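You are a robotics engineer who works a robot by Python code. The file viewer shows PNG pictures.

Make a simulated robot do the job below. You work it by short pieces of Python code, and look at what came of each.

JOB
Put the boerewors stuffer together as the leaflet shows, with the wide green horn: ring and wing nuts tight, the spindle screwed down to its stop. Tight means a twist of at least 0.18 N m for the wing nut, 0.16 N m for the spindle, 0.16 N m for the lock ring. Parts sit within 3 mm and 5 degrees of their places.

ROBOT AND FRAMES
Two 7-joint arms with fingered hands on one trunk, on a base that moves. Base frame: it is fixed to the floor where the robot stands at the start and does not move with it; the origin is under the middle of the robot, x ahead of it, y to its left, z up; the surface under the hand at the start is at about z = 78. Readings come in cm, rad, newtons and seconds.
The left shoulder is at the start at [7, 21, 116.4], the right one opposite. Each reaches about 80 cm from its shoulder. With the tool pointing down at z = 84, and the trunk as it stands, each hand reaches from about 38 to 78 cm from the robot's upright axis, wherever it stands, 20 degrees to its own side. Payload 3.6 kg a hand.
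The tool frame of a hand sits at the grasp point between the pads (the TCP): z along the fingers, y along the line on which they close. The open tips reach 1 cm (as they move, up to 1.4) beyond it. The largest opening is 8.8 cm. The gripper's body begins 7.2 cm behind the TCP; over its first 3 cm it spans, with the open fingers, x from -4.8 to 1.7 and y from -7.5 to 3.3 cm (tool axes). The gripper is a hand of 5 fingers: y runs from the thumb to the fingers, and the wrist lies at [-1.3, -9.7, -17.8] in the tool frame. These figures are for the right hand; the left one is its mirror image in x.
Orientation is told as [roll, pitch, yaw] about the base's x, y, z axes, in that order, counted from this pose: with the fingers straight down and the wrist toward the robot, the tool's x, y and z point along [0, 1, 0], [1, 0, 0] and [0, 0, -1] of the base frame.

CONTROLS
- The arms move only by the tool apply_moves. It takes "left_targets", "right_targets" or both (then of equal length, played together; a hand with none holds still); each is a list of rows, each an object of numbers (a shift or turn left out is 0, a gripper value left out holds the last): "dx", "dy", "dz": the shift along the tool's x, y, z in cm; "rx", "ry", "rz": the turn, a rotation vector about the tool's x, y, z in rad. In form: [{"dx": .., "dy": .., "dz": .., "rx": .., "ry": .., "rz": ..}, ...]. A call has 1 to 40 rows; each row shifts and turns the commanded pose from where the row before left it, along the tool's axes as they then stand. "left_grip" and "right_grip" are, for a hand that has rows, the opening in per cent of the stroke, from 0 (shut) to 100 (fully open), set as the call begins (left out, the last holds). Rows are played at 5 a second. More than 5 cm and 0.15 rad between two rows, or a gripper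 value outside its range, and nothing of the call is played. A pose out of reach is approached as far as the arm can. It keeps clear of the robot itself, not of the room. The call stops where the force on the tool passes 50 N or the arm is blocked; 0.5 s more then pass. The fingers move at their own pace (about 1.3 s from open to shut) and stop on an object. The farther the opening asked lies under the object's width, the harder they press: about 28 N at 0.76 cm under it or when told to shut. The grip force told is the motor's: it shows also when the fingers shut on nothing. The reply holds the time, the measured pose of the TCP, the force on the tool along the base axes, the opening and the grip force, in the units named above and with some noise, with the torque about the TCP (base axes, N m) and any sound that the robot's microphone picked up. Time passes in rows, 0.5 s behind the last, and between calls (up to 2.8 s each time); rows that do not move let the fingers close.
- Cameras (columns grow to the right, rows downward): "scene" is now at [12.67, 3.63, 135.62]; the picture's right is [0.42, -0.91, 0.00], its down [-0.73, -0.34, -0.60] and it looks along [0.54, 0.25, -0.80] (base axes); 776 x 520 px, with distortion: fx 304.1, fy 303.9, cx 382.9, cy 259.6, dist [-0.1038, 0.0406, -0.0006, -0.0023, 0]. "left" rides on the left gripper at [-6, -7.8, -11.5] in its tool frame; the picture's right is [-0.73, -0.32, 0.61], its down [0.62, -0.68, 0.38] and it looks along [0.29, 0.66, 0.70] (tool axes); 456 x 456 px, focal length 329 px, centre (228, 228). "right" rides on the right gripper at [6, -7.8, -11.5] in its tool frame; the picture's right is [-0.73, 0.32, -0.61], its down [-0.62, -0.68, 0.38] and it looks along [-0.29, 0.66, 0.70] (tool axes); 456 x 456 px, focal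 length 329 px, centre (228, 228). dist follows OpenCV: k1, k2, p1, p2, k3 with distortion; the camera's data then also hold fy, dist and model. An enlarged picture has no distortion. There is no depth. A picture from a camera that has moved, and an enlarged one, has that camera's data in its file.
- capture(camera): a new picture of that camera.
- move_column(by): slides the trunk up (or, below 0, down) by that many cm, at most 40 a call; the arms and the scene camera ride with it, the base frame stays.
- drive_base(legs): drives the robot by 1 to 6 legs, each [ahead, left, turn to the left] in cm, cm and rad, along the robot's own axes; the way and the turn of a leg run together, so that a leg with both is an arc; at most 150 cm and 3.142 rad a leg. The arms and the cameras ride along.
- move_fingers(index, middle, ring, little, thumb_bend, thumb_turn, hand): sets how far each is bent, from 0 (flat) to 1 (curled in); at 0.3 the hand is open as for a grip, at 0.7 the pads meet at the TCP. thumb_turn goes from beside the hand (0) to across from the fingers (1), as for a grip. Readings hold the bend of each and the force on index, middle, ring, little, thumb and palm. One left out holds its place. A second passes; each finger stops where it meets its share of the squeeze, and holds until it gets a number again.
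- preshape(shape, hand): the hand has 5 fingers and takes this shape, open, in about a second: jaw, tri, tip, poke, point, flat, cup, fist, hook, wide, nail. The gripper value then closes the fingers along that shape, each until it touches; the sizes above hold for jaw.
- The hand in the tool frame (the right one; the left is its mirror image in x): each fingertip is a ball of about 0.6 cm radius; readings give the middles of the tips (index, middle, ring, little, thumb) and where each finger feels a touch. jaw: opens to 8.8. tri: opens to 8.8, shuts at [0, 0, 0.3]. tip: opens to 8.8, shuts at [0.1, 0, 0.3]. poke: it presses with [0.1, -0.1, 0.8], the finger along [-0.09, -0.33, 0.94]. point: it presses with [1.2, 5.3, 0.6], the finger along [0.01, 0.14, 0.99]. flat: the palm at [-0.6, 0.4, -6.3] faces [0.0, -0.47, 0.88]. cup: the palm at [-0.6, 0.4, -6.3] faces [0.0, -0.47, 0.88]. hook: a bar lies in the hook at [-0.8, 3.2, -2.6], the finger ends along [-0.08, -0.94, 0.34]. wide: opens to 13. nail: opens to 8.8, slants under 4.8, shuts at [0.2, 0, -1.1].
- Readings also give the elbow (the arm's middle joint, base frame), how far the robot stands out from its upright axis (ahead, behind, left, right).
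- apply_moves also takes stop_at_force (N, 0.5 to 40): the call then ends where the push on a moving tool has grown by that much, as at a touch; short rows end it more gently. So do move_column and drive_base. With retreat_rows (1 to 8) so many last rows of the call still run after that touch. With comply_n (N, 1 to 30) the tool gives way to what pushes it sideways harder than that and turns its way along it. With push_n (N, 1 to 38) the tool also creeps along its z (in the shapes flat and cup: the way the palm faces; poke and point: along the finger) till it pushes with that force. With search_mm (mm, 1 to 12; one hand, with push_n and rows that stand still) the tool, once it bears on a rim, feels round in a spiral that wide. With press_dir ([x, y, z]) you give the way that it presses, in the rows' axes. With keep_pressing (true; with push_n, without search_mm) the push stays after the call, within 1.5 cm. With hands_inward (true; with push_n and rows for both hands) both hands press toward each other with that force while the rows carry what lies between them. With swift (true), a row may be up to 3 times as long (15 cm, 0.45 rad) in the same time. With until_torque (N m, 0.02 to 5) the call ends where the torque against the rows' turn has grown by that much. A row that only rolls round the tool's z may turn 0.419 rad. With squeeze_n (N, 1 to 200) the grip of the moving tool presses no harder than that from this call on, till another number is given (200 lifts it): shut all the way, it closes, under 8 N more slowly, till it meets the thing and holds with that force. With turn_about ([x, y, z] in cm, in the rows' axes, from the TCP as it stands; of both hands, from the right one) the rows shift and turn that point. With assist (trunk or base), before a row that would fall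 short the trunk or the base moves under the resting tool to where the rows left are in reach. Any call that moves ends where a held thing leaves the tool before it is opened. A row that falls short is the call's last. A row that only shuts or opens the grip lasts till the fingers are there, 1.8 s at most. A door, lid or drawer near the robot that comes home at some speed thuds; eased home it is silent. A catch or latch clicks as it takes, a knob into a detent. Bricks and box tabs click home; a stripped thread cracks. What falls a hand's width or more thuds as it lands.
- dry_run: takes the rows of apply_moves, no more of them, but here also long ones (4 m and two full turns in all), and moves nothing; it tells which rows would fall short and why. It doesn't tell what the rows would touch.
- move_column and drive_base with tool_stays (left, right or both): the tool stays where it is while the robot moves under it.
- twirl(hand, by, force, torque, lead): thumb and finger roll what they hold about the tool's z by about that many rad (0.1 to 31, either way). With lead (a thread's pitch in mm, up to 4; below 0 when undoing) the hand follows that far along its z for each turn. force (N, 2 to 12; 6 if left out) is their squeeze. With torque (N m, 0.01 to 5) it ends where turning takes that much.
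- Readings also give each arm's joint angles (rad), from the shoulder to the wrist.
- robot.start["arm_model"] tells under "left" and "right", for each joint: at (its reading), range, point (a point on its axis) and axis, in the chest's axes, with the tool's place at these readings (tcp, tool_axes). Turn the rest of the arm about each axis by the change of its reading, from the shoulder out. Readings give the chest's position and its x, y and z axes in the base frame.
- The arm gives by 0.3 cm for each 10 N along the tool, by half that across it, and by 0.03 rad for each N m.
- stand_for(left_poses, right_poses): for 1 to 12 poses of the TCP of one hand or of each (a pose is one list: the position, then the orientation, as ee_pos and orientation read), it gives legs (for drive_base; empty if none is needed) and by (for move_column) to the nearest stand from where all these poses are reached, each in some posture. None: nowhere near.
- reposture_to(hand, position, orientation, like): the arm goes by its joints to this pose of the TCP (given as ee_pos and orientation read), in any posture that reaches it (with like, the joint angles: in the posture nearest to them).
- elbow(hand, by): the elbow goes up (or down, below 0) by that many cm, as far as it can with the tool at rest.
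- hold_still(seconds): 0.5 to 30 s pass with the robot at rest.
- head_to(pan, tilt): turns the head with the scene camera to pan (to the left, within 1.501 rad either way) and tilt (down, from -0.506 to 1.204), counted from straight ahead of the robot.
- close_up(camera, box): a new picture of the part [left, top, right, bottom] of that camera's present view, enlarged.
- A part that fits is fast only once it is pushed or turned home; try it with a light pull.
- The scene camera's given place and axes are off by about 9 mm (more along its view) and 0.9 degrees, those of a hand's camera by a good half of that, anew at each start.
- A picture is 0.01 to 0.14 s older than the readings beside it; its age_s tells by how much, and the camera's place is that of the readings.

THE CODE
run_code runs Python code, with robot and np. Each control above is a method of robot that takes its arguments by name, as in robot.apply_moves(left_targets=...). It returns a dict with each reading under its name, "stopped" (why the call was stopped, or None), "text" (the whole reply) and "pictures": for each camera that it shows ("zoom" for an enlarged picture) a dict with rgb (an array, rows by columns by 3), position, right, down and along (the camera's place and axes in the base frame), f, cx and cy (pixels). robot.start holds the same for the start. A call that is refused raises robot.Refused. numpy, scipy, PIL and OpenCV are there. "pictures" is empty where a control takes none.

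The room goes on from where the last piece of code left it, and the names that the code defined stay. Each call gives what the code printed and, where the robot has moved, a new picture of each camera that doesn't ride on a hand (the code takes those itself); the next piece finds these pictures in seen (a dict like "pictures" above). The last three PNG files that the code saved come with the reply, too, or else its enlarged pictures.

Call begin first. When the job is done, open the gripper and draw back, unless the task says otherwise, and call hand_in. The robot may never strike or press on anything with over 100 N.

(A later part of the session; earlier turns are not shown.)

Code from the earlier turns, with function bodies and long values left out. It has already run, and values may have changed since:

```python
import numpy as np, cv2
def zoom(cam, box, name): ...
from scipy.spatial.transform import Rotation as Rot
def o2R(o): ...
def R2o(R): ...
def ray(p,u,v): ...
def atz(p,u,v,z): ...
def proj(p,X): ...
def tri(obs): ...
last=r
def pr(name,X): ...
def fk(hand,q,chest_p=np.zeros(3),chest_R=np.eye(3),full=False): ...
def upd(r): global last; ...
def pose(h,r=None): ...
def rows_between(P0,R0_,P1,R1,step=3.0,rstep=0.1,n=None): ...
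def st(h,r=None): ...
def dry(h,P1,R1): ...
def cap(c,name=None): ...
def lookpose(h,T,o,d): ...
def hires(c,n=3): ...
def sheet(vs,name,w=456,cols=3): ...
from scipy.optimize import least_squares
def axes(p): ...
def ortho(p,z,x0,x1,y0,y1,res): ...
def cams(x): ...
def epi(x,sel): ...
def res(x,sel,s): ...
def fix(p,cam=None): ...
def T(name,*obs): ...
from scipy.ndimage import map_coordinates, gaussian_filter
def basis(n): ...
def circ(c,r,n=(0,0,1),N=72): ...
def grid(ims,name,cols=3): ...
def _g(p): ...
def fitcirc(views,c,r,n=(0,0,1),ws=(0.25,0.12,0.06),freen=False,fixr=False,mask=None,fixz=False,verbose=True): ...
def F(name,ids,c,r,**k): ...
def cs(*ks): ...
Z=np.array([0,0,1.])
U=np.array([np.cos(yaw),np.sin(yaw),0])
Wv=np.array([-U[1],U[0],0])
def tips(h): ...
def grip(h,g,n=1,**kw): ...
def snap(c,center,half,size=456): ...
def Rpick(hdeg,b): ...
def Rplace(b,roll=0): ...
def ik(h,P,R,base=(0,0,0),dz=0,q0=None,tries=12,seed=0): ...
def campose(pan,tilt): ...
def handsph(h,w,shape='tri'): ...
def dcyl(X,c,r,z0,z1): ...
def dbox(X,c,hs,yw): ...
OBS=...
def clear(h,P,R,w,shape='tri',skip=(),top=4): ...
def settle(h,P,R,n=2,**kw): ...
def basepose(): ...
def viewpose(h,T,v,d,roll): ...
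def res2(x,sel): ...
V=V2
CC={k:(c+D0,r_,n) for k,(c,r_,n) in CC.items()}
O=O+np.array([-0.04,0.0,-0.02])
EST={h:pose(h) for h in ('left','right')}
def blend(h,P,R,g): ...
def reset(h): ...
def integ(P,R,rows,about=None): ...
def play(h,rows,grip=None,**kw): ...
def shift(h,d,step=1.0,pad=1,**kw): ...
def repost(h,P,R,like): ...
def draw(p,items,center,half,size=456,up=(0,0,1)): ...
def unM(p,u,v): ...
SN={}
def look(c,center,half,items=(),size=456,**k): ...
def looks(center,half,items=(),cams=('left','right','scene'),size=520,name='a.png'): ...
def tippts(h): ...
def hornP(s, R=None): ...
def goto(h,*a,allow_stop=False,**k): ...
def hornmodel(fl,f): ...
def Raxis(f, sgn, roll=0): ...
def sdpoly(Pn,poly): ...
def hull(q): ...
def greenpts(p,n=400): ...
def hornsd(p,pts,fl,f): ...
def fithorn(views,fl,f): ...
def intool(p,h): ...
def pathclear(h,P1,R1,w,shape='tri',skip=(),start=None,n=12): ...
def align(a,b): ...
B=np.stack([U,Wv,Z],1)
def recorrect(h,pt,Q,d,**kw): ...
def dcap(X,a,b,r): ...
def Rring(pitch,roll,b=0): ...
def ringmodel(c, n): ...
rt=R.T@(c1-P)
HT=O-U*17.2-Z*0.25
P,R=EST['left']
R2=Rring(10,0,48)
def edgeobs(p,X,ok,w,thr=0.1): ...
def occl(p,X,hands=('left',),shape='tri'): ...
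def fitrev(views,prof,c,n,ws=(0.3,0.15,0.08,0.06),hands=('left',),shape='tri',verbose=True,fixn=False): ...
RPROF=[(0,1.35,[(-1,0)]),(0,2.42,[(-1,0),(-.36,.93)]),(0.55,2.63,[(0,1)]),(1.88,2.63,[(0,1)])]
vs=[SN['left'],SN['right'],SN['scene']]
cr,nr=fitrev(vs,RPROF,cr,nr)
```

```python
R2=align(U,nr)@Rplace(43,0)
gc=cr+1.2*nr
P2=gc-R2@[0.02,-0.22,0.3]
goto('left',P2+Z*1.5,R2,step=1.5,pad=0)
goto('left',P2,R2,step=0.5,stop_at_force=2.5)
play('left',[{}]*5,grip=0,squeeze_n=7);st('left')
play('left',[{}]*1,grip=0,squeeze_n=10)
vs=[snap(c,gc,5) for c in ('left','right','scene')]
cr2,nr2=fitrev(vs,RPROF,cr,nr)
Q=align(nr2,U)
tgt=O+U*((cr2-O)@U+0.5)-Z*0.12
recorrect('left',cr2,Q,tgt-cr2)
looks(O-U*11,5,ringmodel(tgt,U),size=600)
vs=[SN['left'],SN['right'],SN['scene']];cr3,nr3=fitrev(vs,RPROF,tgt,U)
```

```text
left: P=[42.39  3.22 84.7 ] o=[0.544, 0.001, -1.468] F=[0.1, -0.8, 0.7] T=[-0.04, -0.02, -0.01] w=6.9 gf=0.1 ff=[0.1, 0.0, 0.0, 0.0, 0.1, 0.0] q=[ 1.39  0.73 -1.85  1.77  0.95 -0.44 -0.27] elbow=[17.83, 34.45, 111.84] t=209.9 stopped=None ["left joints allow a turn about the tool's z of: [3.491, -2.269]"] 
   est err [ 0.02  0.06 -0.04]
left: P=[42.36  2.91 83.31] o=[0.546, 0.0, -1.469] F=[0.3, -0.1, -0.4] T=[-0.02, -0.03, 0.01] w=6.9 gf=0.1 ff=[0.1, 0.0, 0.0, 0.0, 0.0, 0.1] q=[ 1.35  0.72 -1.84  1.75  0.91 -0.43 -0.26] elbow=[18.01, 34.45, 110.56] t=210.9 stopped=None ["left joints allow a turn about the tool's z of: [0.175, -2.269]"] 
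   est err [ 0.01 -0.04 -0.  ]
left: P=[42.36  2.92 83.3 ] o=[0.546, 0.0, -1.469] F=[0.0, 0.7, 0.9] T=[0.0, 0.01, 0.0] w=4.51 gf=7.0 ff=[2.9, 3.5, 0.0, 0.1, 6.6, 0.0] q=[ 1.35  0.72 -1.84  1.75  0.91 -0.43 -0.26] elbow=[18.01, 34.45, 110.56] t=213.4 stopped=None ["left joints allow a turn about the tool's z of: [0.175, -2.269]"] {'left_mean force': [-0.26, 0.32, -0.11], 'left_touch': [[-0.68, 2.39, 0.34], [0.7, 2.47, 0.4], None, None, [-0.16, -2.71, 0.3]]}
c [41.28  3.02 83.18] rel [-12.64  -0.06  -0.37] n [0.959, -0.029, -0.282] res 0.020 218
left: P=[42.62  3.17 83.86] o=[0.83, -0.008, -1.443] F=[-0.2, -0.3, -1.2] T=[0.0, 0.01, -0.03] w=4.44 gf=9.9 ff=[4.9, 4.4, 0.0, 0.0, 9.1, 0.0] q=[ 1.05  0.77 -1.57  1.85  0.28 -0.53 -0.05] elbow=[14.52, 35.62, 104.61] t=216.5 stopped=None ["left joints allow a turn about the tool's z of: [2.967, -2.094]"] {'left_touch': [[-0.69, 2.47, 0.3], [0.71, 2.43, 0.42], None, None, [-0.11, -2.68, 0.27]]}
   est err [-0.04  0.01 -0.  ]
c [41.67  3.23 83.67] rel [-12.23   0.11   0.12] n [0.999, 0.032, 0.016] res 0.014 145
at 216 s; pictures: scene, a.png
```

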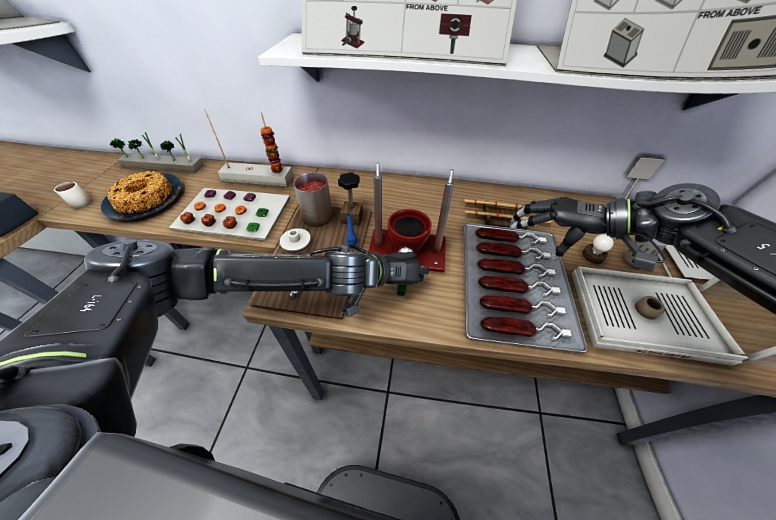

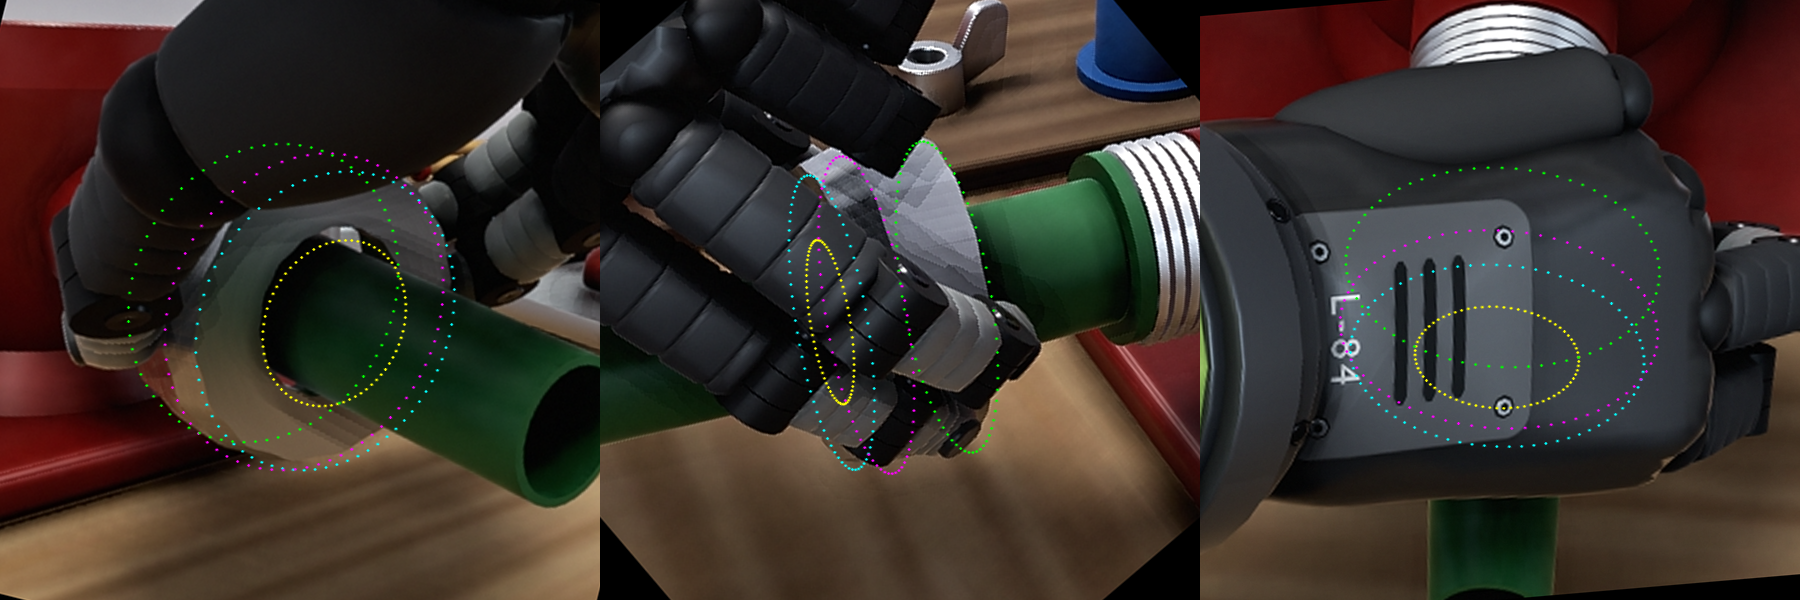

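```python
recorrect('left',cr3,align(U+0.02*Wv,U),-0.12*Z-0.06*Wv+1.5*U,pad=0)
shift('left',3.0*U,step=0.25,stop_at_force=3,pad=3);st('left')
P,R=pose('left');print((P-O)@B)
cg=O+U*((P-O)@U-1.0)
looks(O-U*8,4.5,ringmodel(cg,U),size=600)
vs=[SN['left'],SN['right']];cr4,nr4=fitrev(vs,RPROF,cg,U)
```

```text
left: P=[44.09  3.11 83.71] o=[0.828, -0.006, -1.459] F=[-0.2, 0.6, -1.4] T=[0.02, 0.04, 0.01] w=4.44 gf=10.0 ff=[4.7, 4.7, 0.0, 0.0, 9.3, 0.1] q=[ 1.09  0.75 -1.59  1.79  0.33 -0.48 -0.08] elbow=[15.32, 34.92, 105.46] t=217.4 stopped=None ["left joints allow a turn about the tool's z of: [3.142, -1.92]"] {'left_touch': [[-0.69, 2.44, 0.33], [0.69, 2.44, 0.43], None, None, [-0.1, -2.67, 0.36]]}
   est err [-0.04 -0.03 -0.01]
left: P=[46.33  3.5  83.77] o=[0.827, -0.005, -1.46] F=[-1.4, 1.4, -1.5] T=[0.0, -0.01, 0.0] w=4.42 gf=9.5 ff=[4.6, 4.2, 0.0, 0.1, 9.7, 0.1] q=[ 1.14  0.72 -1.63  1.7   0.4  -0.42 -0.12] elbow=[16.46, 34.27, 106.44] t=220.2 stopped=stopped in row 11 (left hand): the force on the tool changed by as much as was asked; the commanded pose now lies on the row's line, as far along as the tool got ["left joints allow a turn about the tool's z of: [0.524, -1.745]", "stopped in row 11 (left hand): the force on the tool changed by as much as was asked; the commanded pose now lies on the row's line, as far along as the tool got"] {'left_touch': [[-0.69, 2.47, 0.24], [0.67, 2.39, 0.46], None, None, [-0.11, -2.63, 0.27]]}
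[-7.57 -0.06  0.22]
c [45.33  3.63 83.5 ] rel [-8.55  0.16 -0.05] n [1.0, -0.004, -0.004] res 0.017 146
at 220 s; pictures: scene, a.png
```

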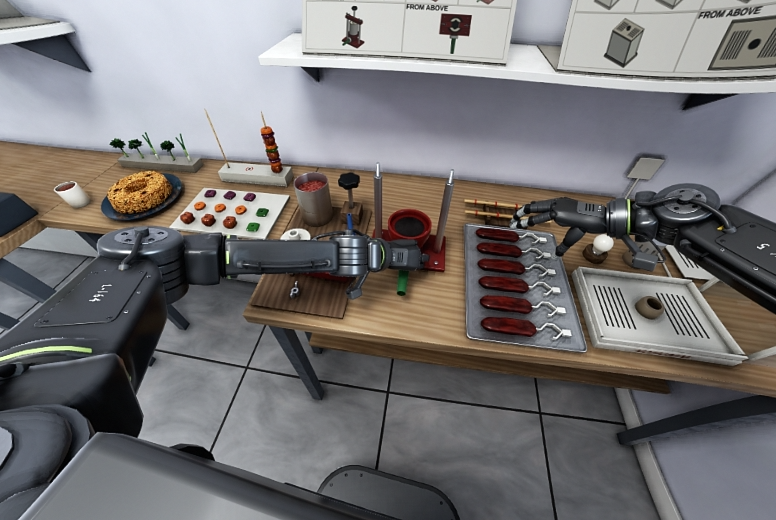

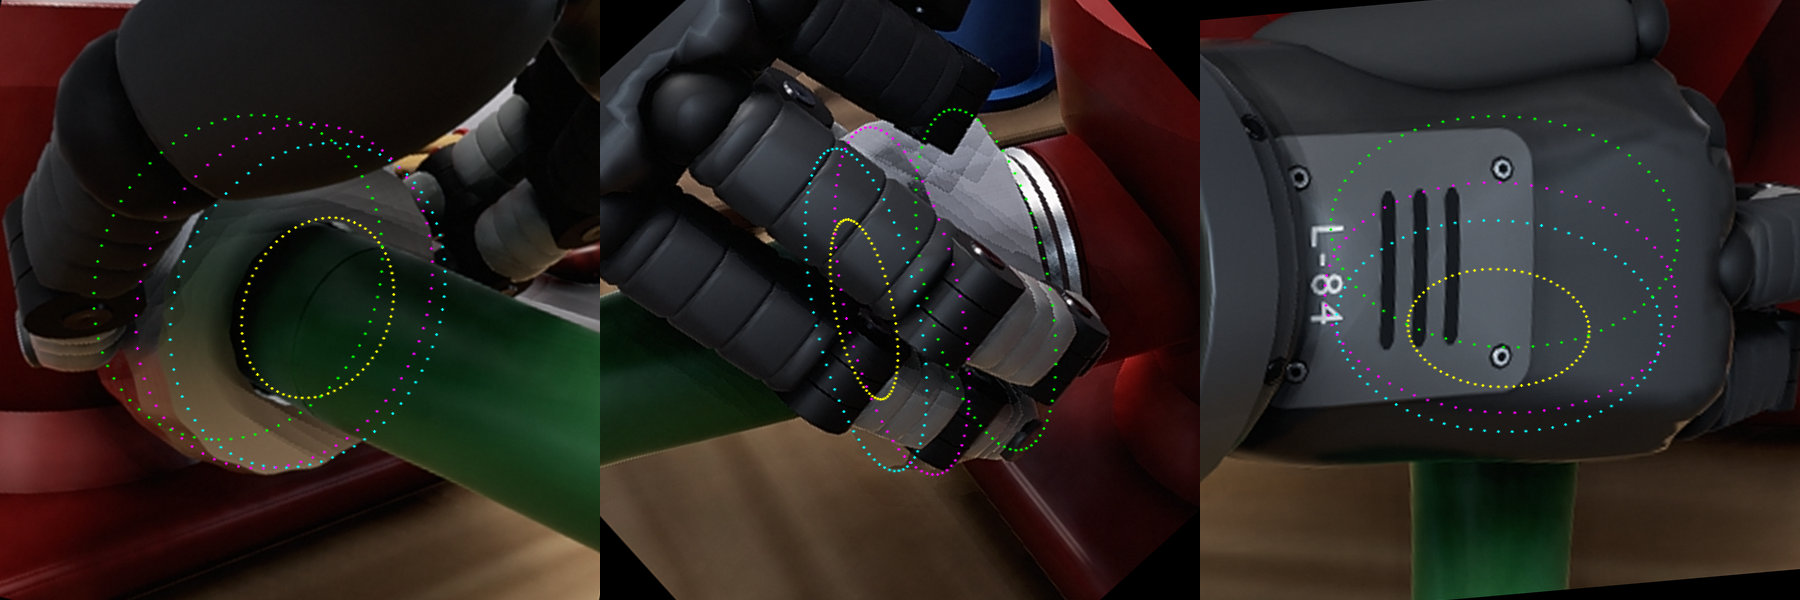

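```python
P,R=pose('left');ct=R.T@(cr4+1.2*U-P);print('ring mid in tool',ct,'axis in tool',R.T@U)
for roll in (-30,-20,0,45,60,70):
    Rk=Rplace(43,roll);print(roll,clear('left',O-U*6.7-Rk@[0,-.15,.3],Rk,6.2,skip=('horn',),top=3))
def turnrows(h,axis,ang,step=0.1,lead=0):
    R=EST[h][1];a=R.T@axis;n=max(1,int(np.ceil(abs(ang)/step)));rv=a*ang/n;d=a*lead*ang/(2*np.pi)/n
    return [dict(dx=float(d[0]),dy=float(d[1]),dz=float(d[2]),rx=float(rv[0]),ry=float(rv[1]),rz=float(rv[2])) for _ in range(n)]
def L3(v): return [float(a) for a in v]
ct=np.array([ct[0],-0.08,ct[2]])
rows=turnrows('left',U,np.radians(58),0.085)
print(robot.dry_run(left_targets=rows)['text'])
play('left',rows+[{}],turn_about=L3(ct),push_n=3,press_dir=L3(R.T@U),until_torque=0.12);st('left')
P,R=pose('left');print((P+R@ct-O)@B)
cg=P+R@ct-1.2*U
looks(O-U*8,4.5,ringmodel(cg,U),size=600)
vs=[SN['left'],SN['right'],SN['scene']];cr4,nr4=fitrev(vs,RPROF,cg,U)
```

```text
ring mid in tool [-0.04 -0.22  0.35] axis in tool [0.68 0.02 0.74]
-30 [('cup', 1.05, 5), ('board', 1.82, 32), ('table', 1.93, 32)]
-20 [('cup', 1.22, 5), ('plate', 2.58, 10), ('board', 3.3, 32)]
0 [('cup', 1.61, 15), ('plate', 3.42, 0), ('table', 4.38, 0)]
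45 [('plate', 1.08, 0), ('cup', 1.25, 10), ('table', 1.82, 0)]
60 [('plate', 0.73, 0), ('cup', 1.03, 10), ('table', 1.13, 1)]
70 [('plate', 0.41, 5), ('table', 0.67, 2), ('cup', 0.91, 10)]
every row is in reach
left fingertips at the last pose, as now bent (base frame): [[46.3, 2.6, 81.2], [47.3, 1.8, 81.7], [44.2, -1.1, 86.9], [44.6, -1.9, 87.5], [46.3, 5.2, 86.4]]
left: P=[46.54  3.21 83.48] o=[0.867, 1.007, -1.437] F=[-3.3, 0.2, -1.8] T=[-0.03, 0.04, 0.04] w=4.4 gf=9.7 ff=[5.2, 4.6, 0.0, 0.1, 8.4, 0.1] q=[ 1.42  0.23 -1.96  1.46  0.75 -1.25 -0.55] elbow=[24.12, 20.64, 111.09] t=223.5 stopped=None ["left joints allow a turn about the tool's z of: [1.047, -2.443]"] {'left_touch': [[-0.65, 2.43, 0.31], [0.6, 2.39, 0.33], None, None, [-0.04, -2.75, 0.26]]}
[-7.16 -0.1  -0.14]
c [45.49  3.49 83.49] rel [-8.41  0.01 -0.06] n [0.999, 0.025, -0.032] res 0.017 179
at 224 s; pictures: scene, a.png
```

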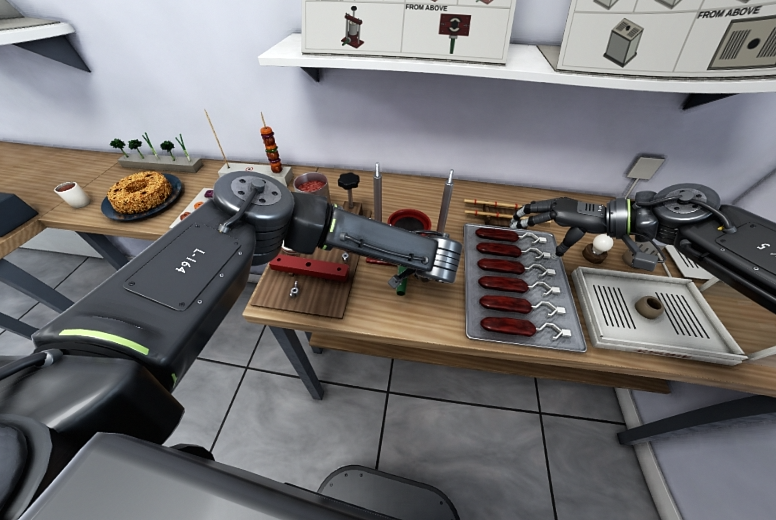

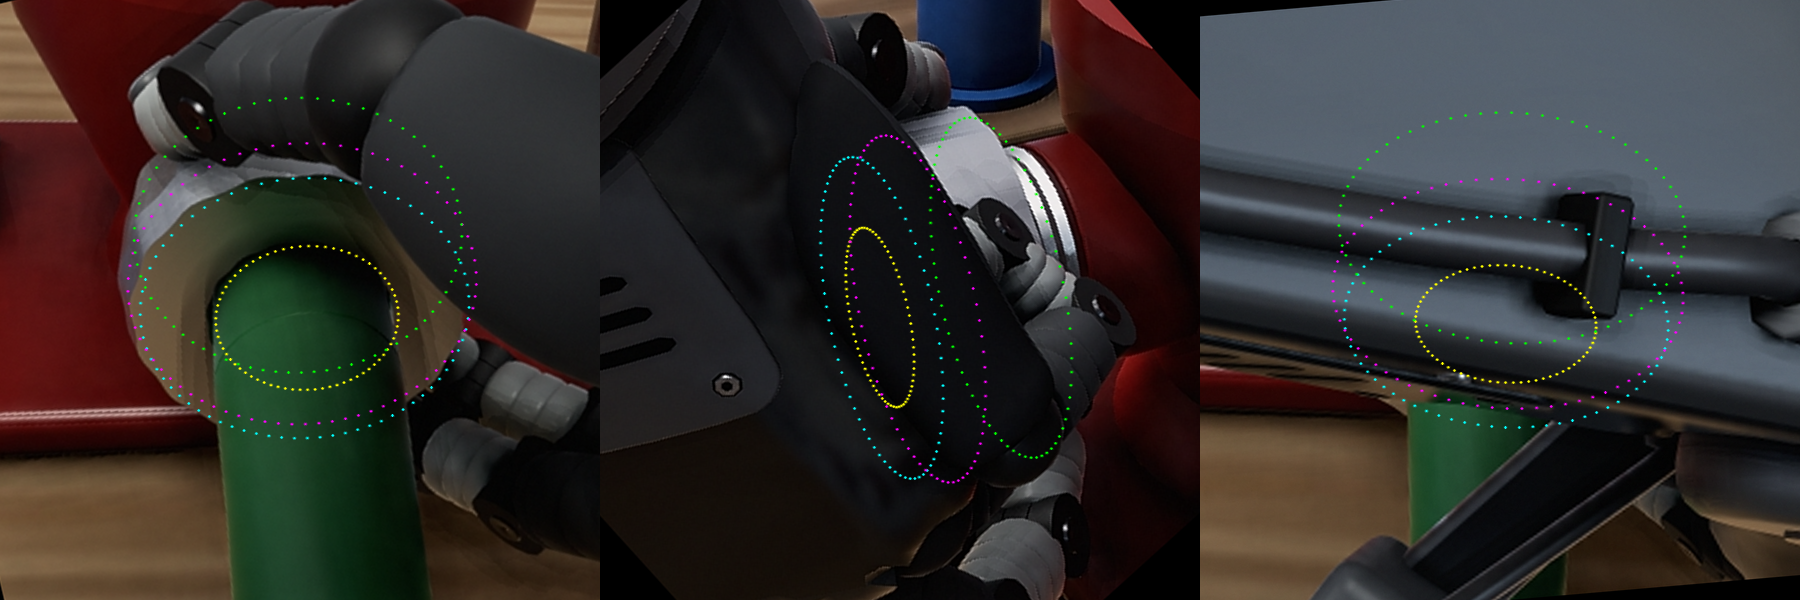

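```python
AX=O+np.array([0,0,-0.04])
def ringpose(s_mid,roll,b=43):
    R=Rplace(b,roll);return AX-U*s_mid-R@[0,-0.15,0.3],R
play('left',[{}]*3,grip=72)
goto('left',*ringpose(7.25,-20),step=1,rstep=0.14)
cg=AX-U*8.45
looks(O-U*7.5,4.0,ringmodel(cg,U),size=600)
vs=[SN['left'],SN['right'],SN['scene']];cr4,nr4=fitrev(vs,RPROF,cg,U)
```

```text
left: P=[46.45  3.68 83.89] o=[0.813, -0.346, -1.47] F=[0.0, -0.2, 1.3] T=[0.0, 0.02, 0.01] w=6.26 gf=0.1 ff=[0.0, 0.0, 0.0, 0.1, 0.0, 0.1] q=[ 0.88  0.77 -1.37  1.61  0.35 -0.07 -0.08] elbow=[12.93, 35.19, 101.79] t=228.8 stopped=None ["left joints allow a turn about the tool's z of: [1.047, -1.222]"] 
   est err [0.01 0.05 0.04]
c [45.32  3.55 83.48] rel [-8.57  0.08 -0.07] n [1.0, 0.007, 0.02] res 0.019 204
at 229 s; pictures: scene, a.png
```

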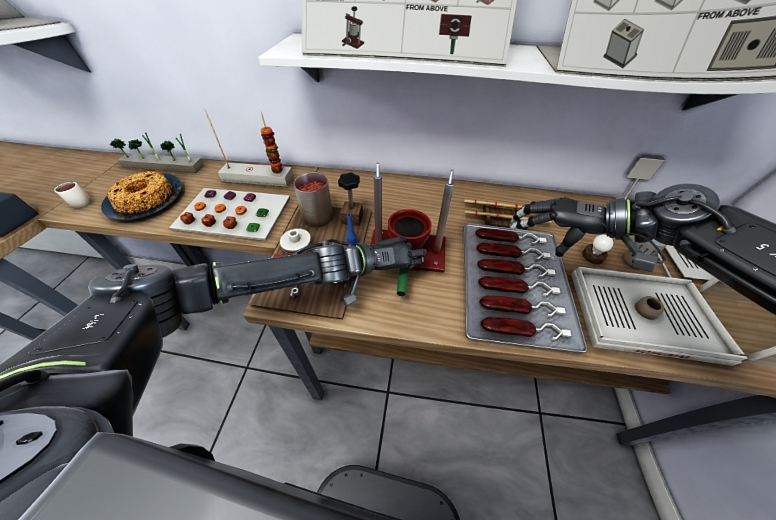

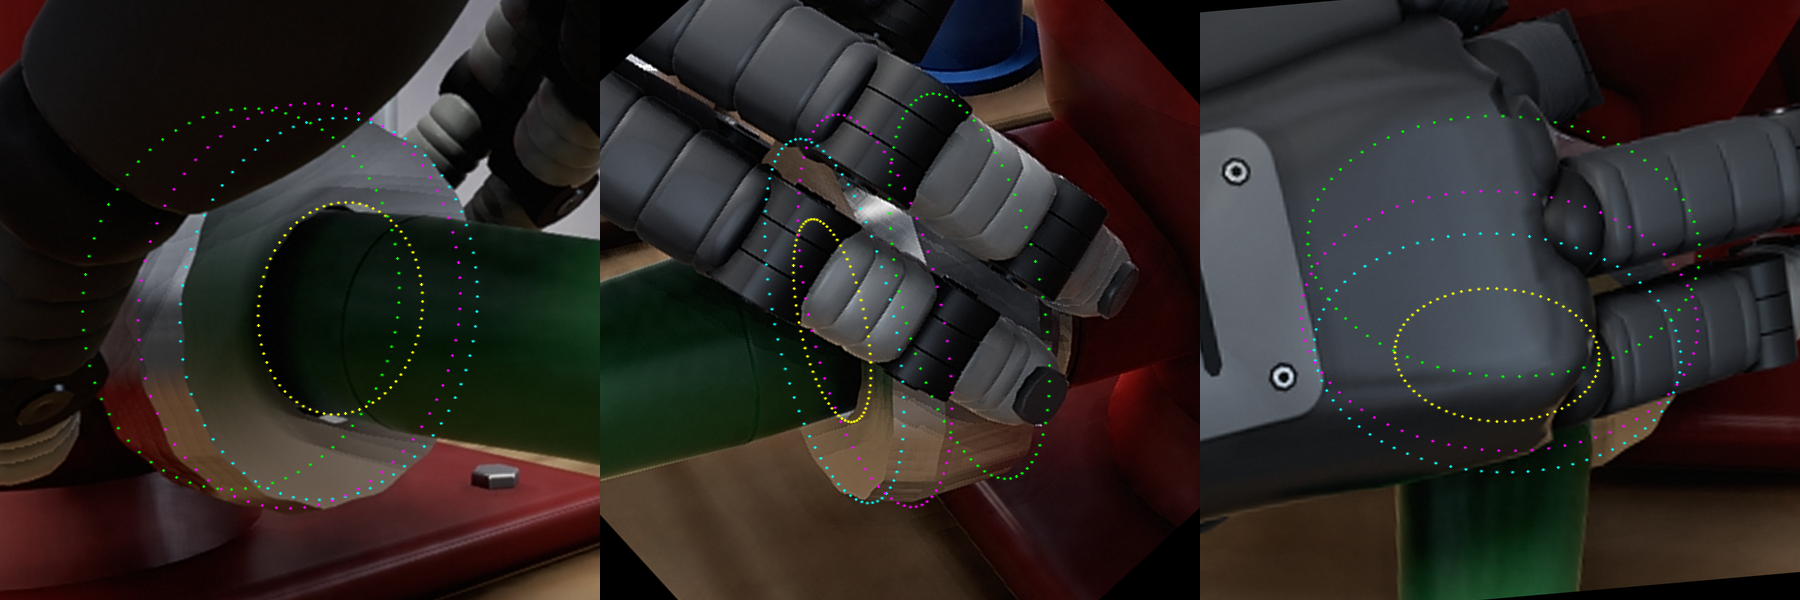

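```python
def meanFT(h,sec=0.6):
    upd(robot.hold_still(seconds=sec));return np.array(last.get(h+'_mean force',last[h+'_force'])),np.array(last[h+'_wrist_torque'])
prog=[]
def ringstroke(s_mid,r0=-20,r1=56,sq=12,tq=0.12,push=3,first=False,step=0.1):
    if not first:
        play('left',[{}]*3,grip=72)
        goto('left',*ringpose(s_mid,r0),step=1,rstep=0.14,check=False,quiet=True)
    play('left',[{}]*2,grip=0,squeeze_n=sq)
    R=EST['left'][1];P0=EST['left'][0]
    print('grip',last['left_finger forces'],last['left_force'],last['left_wrist_torque'])
    kw=dict(push_n=push,press_dir=L3(R.T@U)) if push else {}
    play('left',turnrows('left',U,np.radians(r1-r0),step,0 if push else 0.3)+[{}],turn_about=[0,-0.15,0.3],until_torque=tq,**kw)
    P,R1=pose('left');ang=np.degrees(Rot.from_matrix(R1@R.T).as_rotvec()@U)
    print('  turned %.0f'%ang,'pos',(P+R1@[0,-.15,.3]-O)@B,'F',np.array(last['left_force'])@B,'T',np.array(last['left_wrist_torque'])@B,last['left_finger forces'],last['stopped'],[l for l in last['text'].split('\n') if 'sound' in l or 'hear' in l])
    prog.append(look('right',O-U*6.4+Z*1.2,1.6,[circ(AX-U*s,1.8,U) for s in (5.9,)],400))
    return last['stopped']
for i in range(3):
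    if ringstroke(7.3-0.06*i,first=(i==0)): break
grid(prog,'a.png')
```

```text
grip [6.2, 5.8, 0.0, 0.0, 12.2, 0.0] [0.6, 0.3, 0.3] [0.0, 0.01, 0.06]
  turned 76 pos [-6.78  0.06  0.18] F [-2.45 -0.37  0.2 ] T [-0.04 -0.14  0.08] [7.7, 4.6, 0.0, 0.0, 11.4, 0.0] None []
grip [5.5, 6.2, 0.0, 0.0, 12.2, 0.0] [0.1, 1.0, 0.4] [-0.02, -0.01, -0.03]
  turned 76 pos [-7.21  0.06 -0.14] F [-2.67  5.68 -0.5 ] T [-0.04 -0.02 -0.01] [5.2, 5.1, 0.1, 0.0, 12.9, 0.0] None []
grip [5.7, 5.8, 0.0, 0.0, 12.6, 0.0] [-0.6, 1.1, 0.0] [0.04, -0.01, 0.04]
  turned 76 pos [-6.66  0.15 -0.05] F [-3.01  2.1  -0.4 ] T [-0.04 -0.12  0.13] [6.3, 4.5, 0.0, 0.1, 11.1, 0.0] None []
at 256 s; pictures: scene, a.png
```

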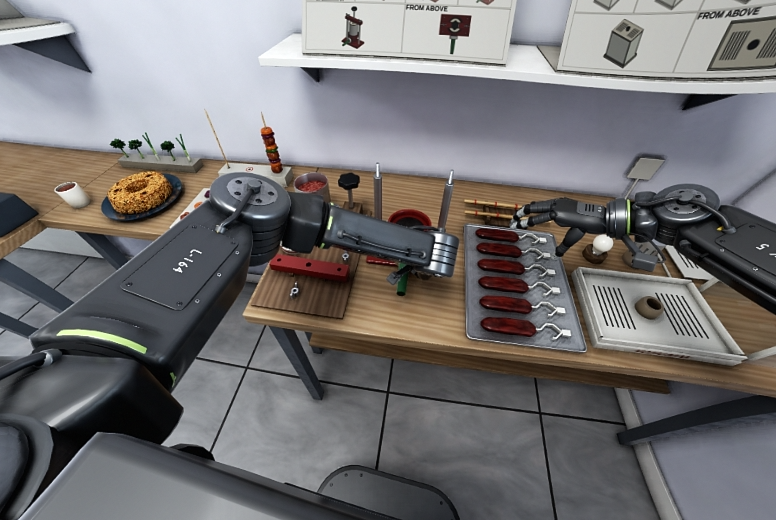

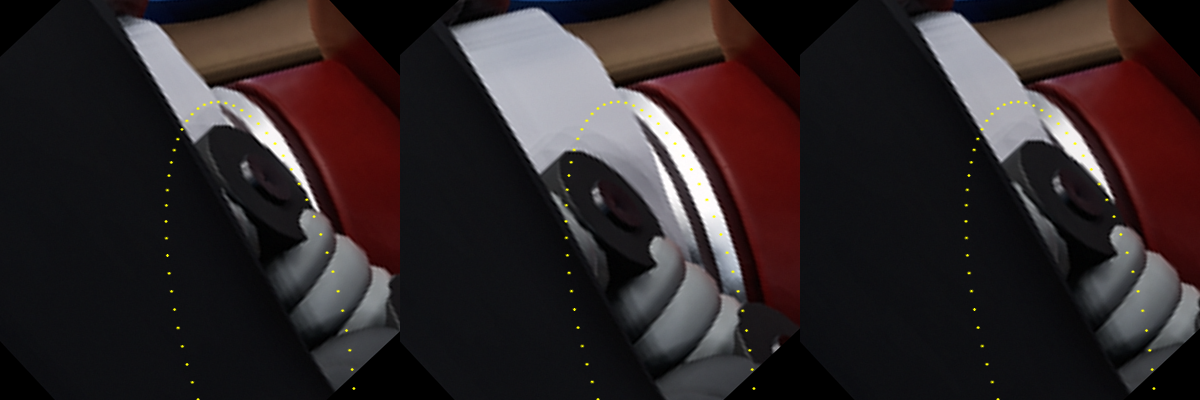

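```python
prog=[]
for i in range(6):
    if ringstroke(7.2-0.063*i,push=0,tq=0.12): break
grid(prog,'a.png')
```

```text
grip [6.3, 6.4, 0.1, 0.0, 11.7, 0.0] [1.5, -0.3, 0.2] [-0.06, -0.02, 0.01]
  turned 76 pos [-7.15 -0.11 -0.09] F [ 0.84  2.53 -1.3 ] T [-0.06  0.04 -0.06] [8.1, 7.5, 0.0, 0.0, 10.7, 0.1] None []
grip [6.0, 6.0, 0.0, 0.0, 11.6, 0.1] [0.6, -0.6, 0.4] [0.04, 0.0, -0.01]
  turned 76 pos [-7.05 -0.06 -0.17] F [ 1.88  1.83 -0.4 ] T [-0.03  0.01  0.  ] [5.9, 6.1, 0.1, 0.0, 11.3, 0.0] None []
grip [5.5, 6.5, 0.0, 0.0, 11.5, 0.1] [0.5, -1.0, -0.8] [0.0, -0.03, -0.06]
  turned 76 pos [-7.16 -0.02 -0.1 ] F [2.51 2.07 0.4 ] T [-0.06  0.02 -0.03] [5.8, 6.6, 0.0, 0.1, 11.9, 0.1] None []
grip [5.9, 4.9, 0.0, 0.1, 9.8, 0.0] [0.0, -0.7, 0.6] [0.04, -0.03, 0.02]
  turned 76 pos [-7.01 -0.15 -0.13] F [ 1.26 -0.52  0.1 ] T [-0.06  0.02  0.  ] [7.6, 7.3, 0.1, 0.1, 10.6, 0.0] None []
grip [5.8, 6.8, 0.0, 0.0, 11.2, 0.0] [0.6, -0.8, 0.9] [-0.06, -0.02, -0.05]
  turned 76 pos [-7.1  -0.06  0.06] F [-1.07 -0.7  -1.1 ] T [-0.05  0.04  0.  ] [8.0, 9.2, 0.0, 0.1, 9.8, 0.1] None []
grip [4.5, 4.6, 0.1, 0.1, 9.0, 0.0] [-0.9, 0.8, 0.0] [0.01, -0.01, 0.0]
  turned 41 pos [-6.87 -0.02 -0.11] F [-0.66 -0.64  0.  ] T [ 0.03 -0.01  0.04] [5.9, 7.0, 0.0, 0.1, 11.5, 0.0] stopped in row 9 (left hand): the torque grew by the amount asked; the commanded pose is now the measured one []
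at 322 s; pictures: scene, a.png
```

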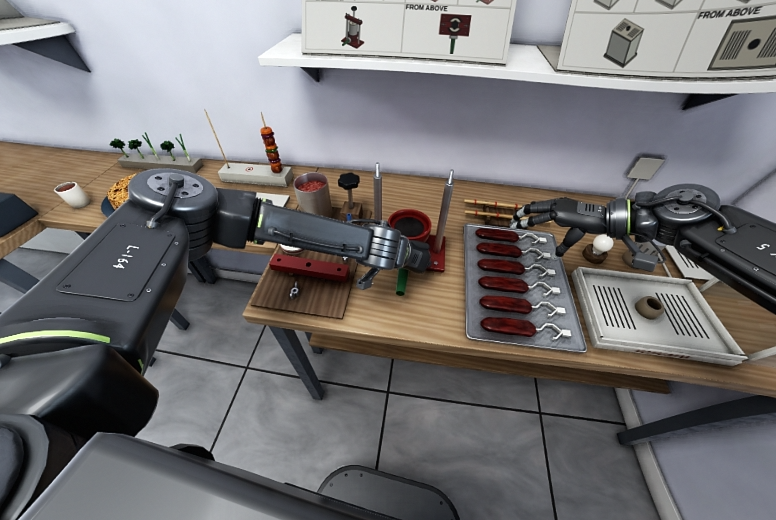

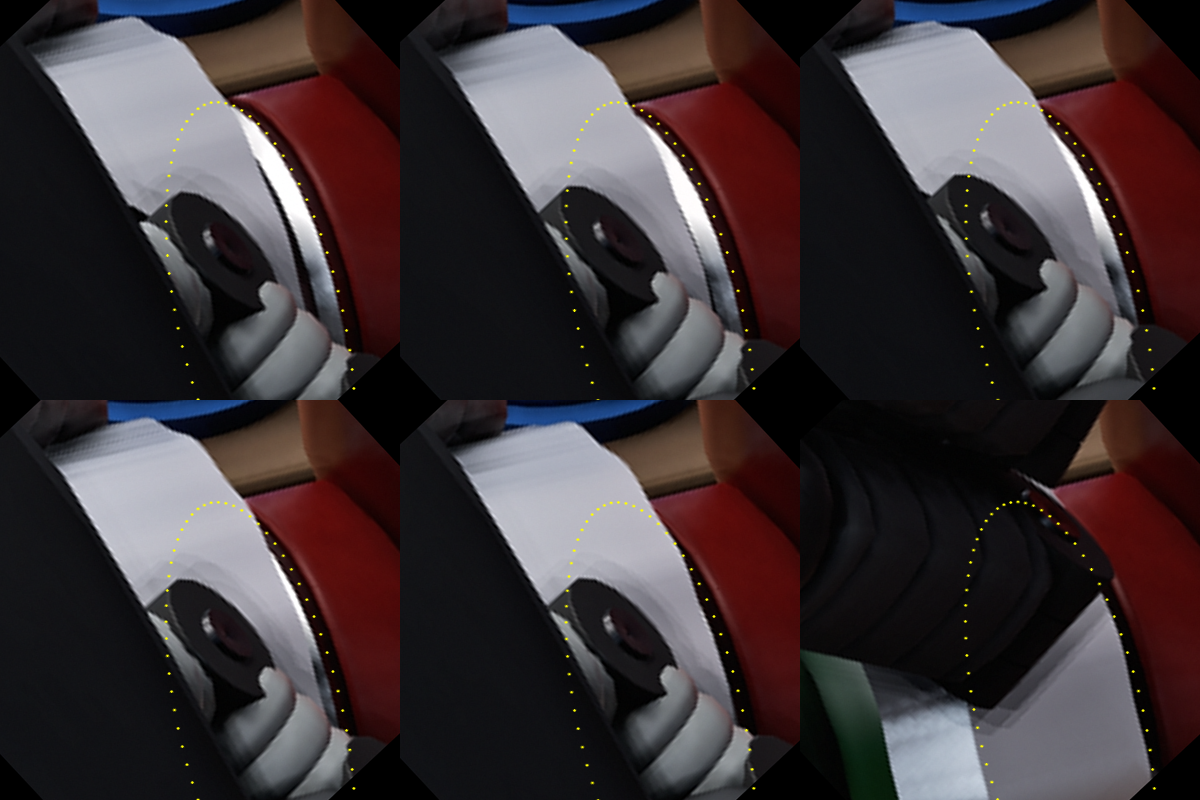

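```python
def torq(h,axis,pt=None,n=3):
    out=[]
    for i in range(n):
        upd(robot.hold_still(seconds=0.5));T_=np.array(last[h+'_wrist_torque']);F_=np.array(last.get(h+'_mean force',last[h+'_force']))
        if pt is not None: T_=T_+np.cross(pose(h)[0]-pt,F_)/100
        out.append(-T_@axis)
    return float(np.mean(out)),out
def sounds(): return [l for l in last['text'].split('\n') if any(k in l.lower() for k in ('sound','heard','click','crack','thud'))]
play('left',[{}]*2,grip=0,squeeze_n=22);print(last['left_finger forces'])
Rs0=pose('left')[1]
for i in range(12):
    play('left',turnrows('left',U,0.035,0.035),turn_about=[0,-0.15,0.3]);sn=sounds()
    t,o_=torq('left',U,AX,2)
    print(i,'ang %.1f'%np.degrees(Rot.from_matrix(pose('left')[1]@Rs0.T).as_rotvec()@U),'T %.3f'%t,np.array(o_),np.array(last['left_force'])@B,last['left_finger forces'],sn)
    if t>0.235 or sn: break
```

```text
[10.7, 11.0, 0.0, 0.1, 20.9, 0.1]
0 ang 1.7 T 0.126 [0.15 0.1 ] [-0.8  -2.03  0.2 ] [11.5, 10.9, 0.0, 0.1, 20.2, 0.0] []
1 ang 3.5 T 0.172 [0.19 0.15] [-0.19  0.12  1.3 ] [10.7, 10.5, 0.1, 0.1, 21.6, 0.0] []
2 ang 5.6 T 0.187 [0.16 0.21] [-0.5   0.05  0.  ] [11.4, 11.3, 0.1, 0.1, 22.4, 0.0] []
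3 ang 7.4 T 0.196 [0.21 0.18] [-0.29 -0.98  0.6 ] [11.7, 11.5, 0.0, 0.0, 22.2, 0.1] []
4 ang 9.5 T 0.239 [0.24 0.24] [-0.99  0.19  0.1 ] [11.7, 11.2, 0.1, 0.0, 22.2, 0.1] []
at 331 s; pictures: scene
```

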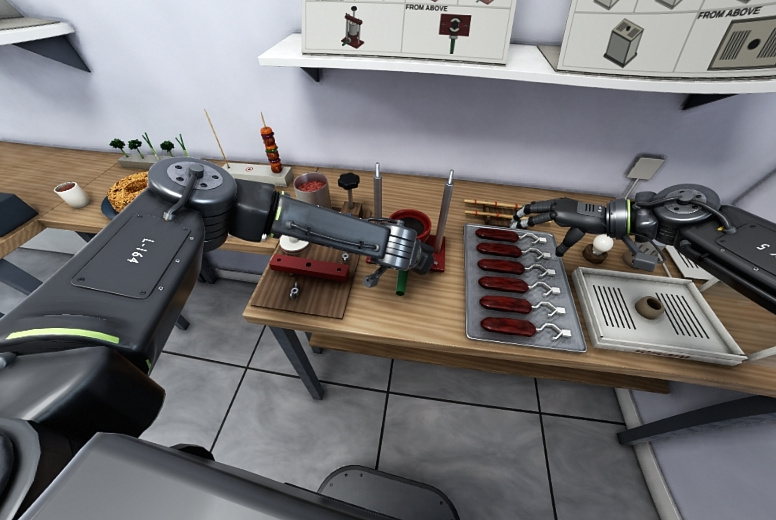

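```python
for i in range(3):
    play('left',turnrows('left',U,0.03,0.035),turn_about=[0,-0.15,0.3]);sn=sounds()
    t,o_=torq('left',U,AX,4)
    print(i,'ang %.1f'%np.degrees(Rot.from_matrix(pose('left')[1]@Rs0.T).as_rotvec()@U),'T %.3f'%t,np.array(o_),np.array(last['left_force'])@B,sn)
    if t>0.255 or sn: break
play('left',[{}]*3,grip=75);print('zero',torq('left',U,AX,4))
P,R=EST['left']
goto('left',P-R[:,2]*3+Z*4,R,step=1.5,stop_at_force=4,pad=0)
goto('left',[38,14,98],o2R([0.1,0.1,-1.0]),step=2)
cg=AX-U*7.9
looks(O-U*10,7,ringmodel(cg,U)+[circ(AX-U*17.2,1,U)],size=600)
vs=[SN['left'],SN['right'],SN['scene']];cr4,nr4=fitrev(vs,RPROF,cg,U)
```

```text
0 ang 11.1 T 0.239 [0.21 0.25 0.25 0.25] [ 0.81 -0.98  0.1 ] []
1 ang 12.7 T 0.281 [0.27 0.31 0.29 0.26] [ 2.75 -0.66 -0.5 ] []
zero (0.009287979015771655, [np.float64(0.032674047020146334), np.float64(-0.0077009050214615765), np.float64(0.011892933188752423), np.float64(0.0002858408756494374)])
left: P=[44.8   2.02 89.44] o=[0.82, 0.59, -1.477] F=[0.5, 0.0, 0.4] T=[0.01, 0.0, 0.01] w=6.8 gf=0.1 ff=[0.0, 0.0, 0.0, 0.0, 0.0, 0.1] q=[ 1.61  0.45 -1.98  1.77  0.8  -0.97 -0.29] elbow=[22.8, 27.01, 117.08] t=343.6 stopped=None ["left joints allow a turn about the tool's z of: [1.745, -2.443]"] 
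   est err [0.02 0.03 0.02]
left: P=[37.96 13.95 98.02] o=[0.104, 0.103, -0.996] F=[0.6, -0.7, 0.2] T=[0.0, 0.01, 0.01] w=6.8 gf=0.0 ff=[0.1, 0.0, 0.0, 0.0, 0.0, 0.1] q=[ 1.67  1.03 -1.7   1.92  1.57 -0.96 -0.14] elbow=[12.14, 40.77, 118.71] t=346.9 stopped=None ["left joints allow a turn about the tool's z of: [1.396, -2.443]"] 
   est err [-0.02 -0.02  0.01]
c [45.76  3.52 83.48] rel [-8.13  0.01 -0.07] n [1.0, 0.009, -0.0] res 0.025 636
at 347 s; pictures: scene, a.png
```

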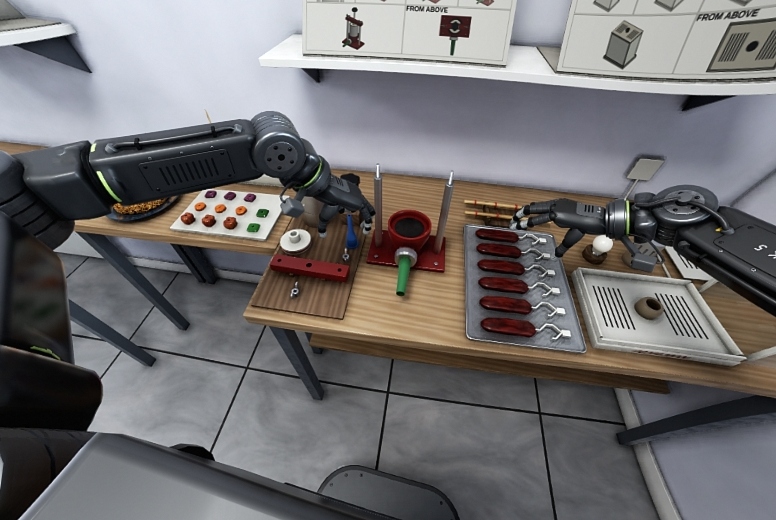

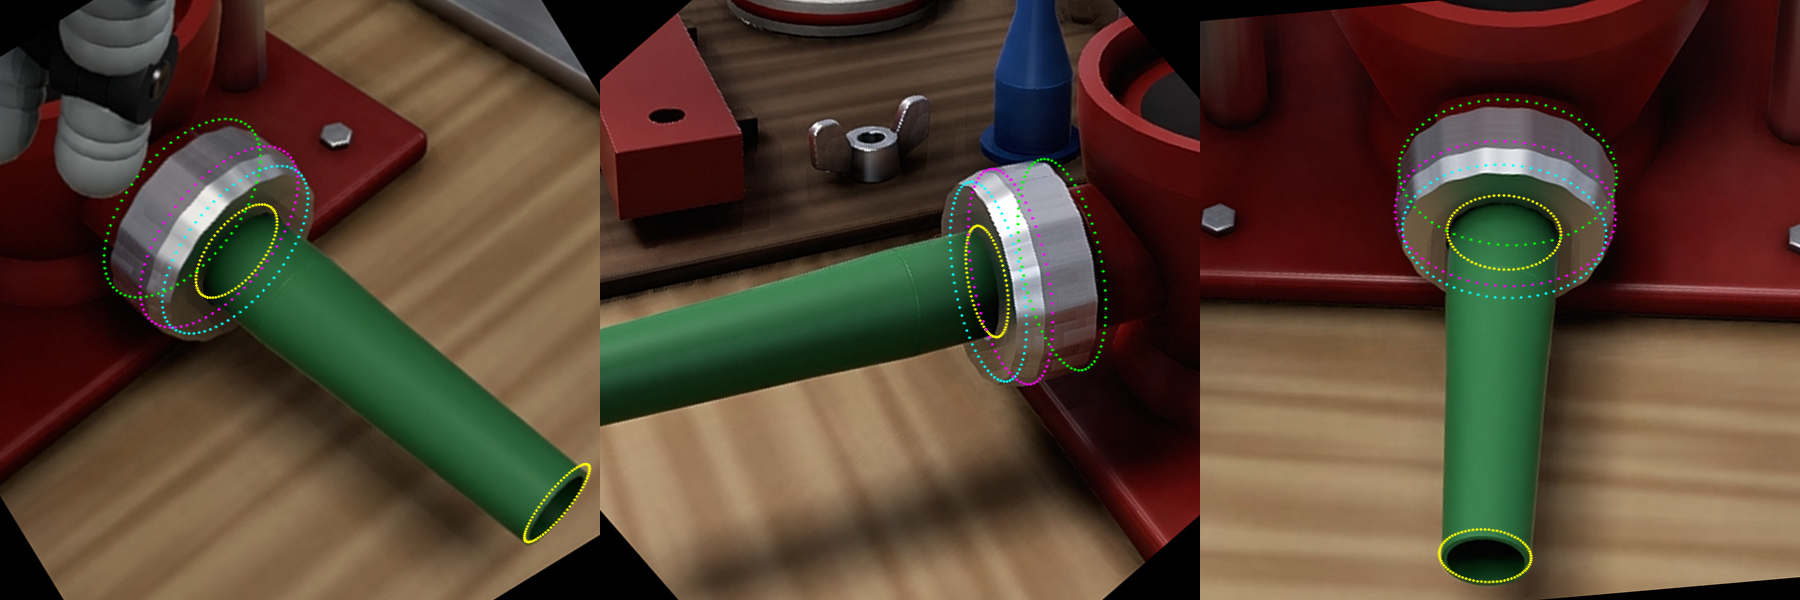

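```python
OBS['ring']=lambda X:dcap(X,O-U*7.1,O-U*7.2,2.7)
F('barrel out',[0,9,10,11,12],[59.35,31.42,91.0],4.4,ws=(0.15,0.08,0.05))
F('barrel in',[0,9,10,11,12],CC['barrel out'][0],CC['barrel out'][1]-0.2,ws=(0.1,0.05))
F('meat',[0,9,10,11,12],[59.35,31.42,88.0],4.1,ws=(0.5,0.25,0.1),fixr=True)
s1=snap('scene',np.array([66,10,118.]),25);
ims=[draw(V[9],cs('barrel out','barrel in','meat'),[59.35,31.42,89],6,600),draw(V[0],cs('barrel out','barrel in','meat'),[59.35,31.42,89],6,600)]
sh=np.array([62.8,39.6,117.4])
ims.append(draw(s1,[np.array([sh-Wv*k for k in np.linspace(0,60,30)])],[66,10,118],30,600))
grid(ims,'a.png')
for base,dz_ in [((-5,-2,0),0),((-5,-2,0),8)]:
    print(base,dz_)
    for k,(P,o) in {'barrel pick':([59.4,31.4,88.3],(0,0,-0.2)),'up':([59.4,31.4,99],(0,0,-0.2)),'via':([43,20,99],(0,0,0)),'via2':([44,3.4,99],(0,0,0.1)),'place':([53.9,4.3,96],(0,0,0.1))}.items():
        s=ik('left',np.array(P,float),o2R(o),base,dz_,q0=last['left_joint angles'],tries=1)
        print(' ',k,[(round(m,2),q,e) for m,q,e in s[:2]])
```

```text
barrel out: c [59.62 31.6  90.8 ] dia 8.82 n [-0. -0.  1.] res 0.009 359
barrel in: c [59.62 31.59 90.8 ] dia 8.43 n [ 0. -0.  1.] res 0.009 380
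meat: c [58.95 31.2  88.25] dia 8.20 n [-0.  0.  1.] res 0.047 196
(-5, -2, 0) 0
  barrel pick [(np.float64(0.59), array([ 1.22,  0.9 , -1.34,  1.26,  1.26, -0.82,  0.19]), array([ 21.99,  41.56, 109.89]))]
  up [(np.float64(0.46), array([ 1.56,  0.95, -1.55,  1.33,  1.43, -0.95,  0.22]), array([ 21.99,  42.54, 116.44]))]
  via [(np.float64(0.24), array([ 1.88,  1.11, -1.92,  2.23,  1.02, -1.18,  1.26]), array([ 17.4 ,  45.53, 120.6 ]))]
  via2 [(np.float64(0.29), array([ 2.12,  0.39, -2.16,  2.05,  1.18, -1.13,  1.87]), array([ 27.58,  28.63, 130.57]))]
  place [(np.float64(0.32), array([ 1.85,  0.39, -2.03,  1.65,  1.12, -1.1 ,  1.54]), array([ 30.36,  28.57, 123.36]))]
(-5, -2, 0) 8
  barrel pick [(np.float64(0.69), array([ 0.99,  0.79, -1.17,  1.1 ,  1.17, -0.73,  0.09]), array([ 22.06,  39.28, 112.79]))]
  up [(np.float64(0.56), array([ 1.3 ,  0.92, -1.39,  1.29,  1.3 , -0.85,  0.21]), array([ 21.99,  42.  , 119.58]))]
  via [(np.float64(0.28), array([ 1.52,  1.1 , -1.79,  2.19,  0.76, -1.13,  1.32]), array([ 18.04,  45.41, 123.12]))]
  via2 [(np.float64(0.25), array([ 1.89,  0.37, -2.18,  2.02,  0.94, -1.16,  1.97]), array([ 30.25,  28.27, 132.16]))]
  place [(np.float64(0.32), array([ 1.6 ,  0.39, -1.96,  1.59,  0.9 , -1.1 ,  1.58]), array([ 31.17,  28.53, 124.51]))]
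at 347 s; pictures: a.png
```

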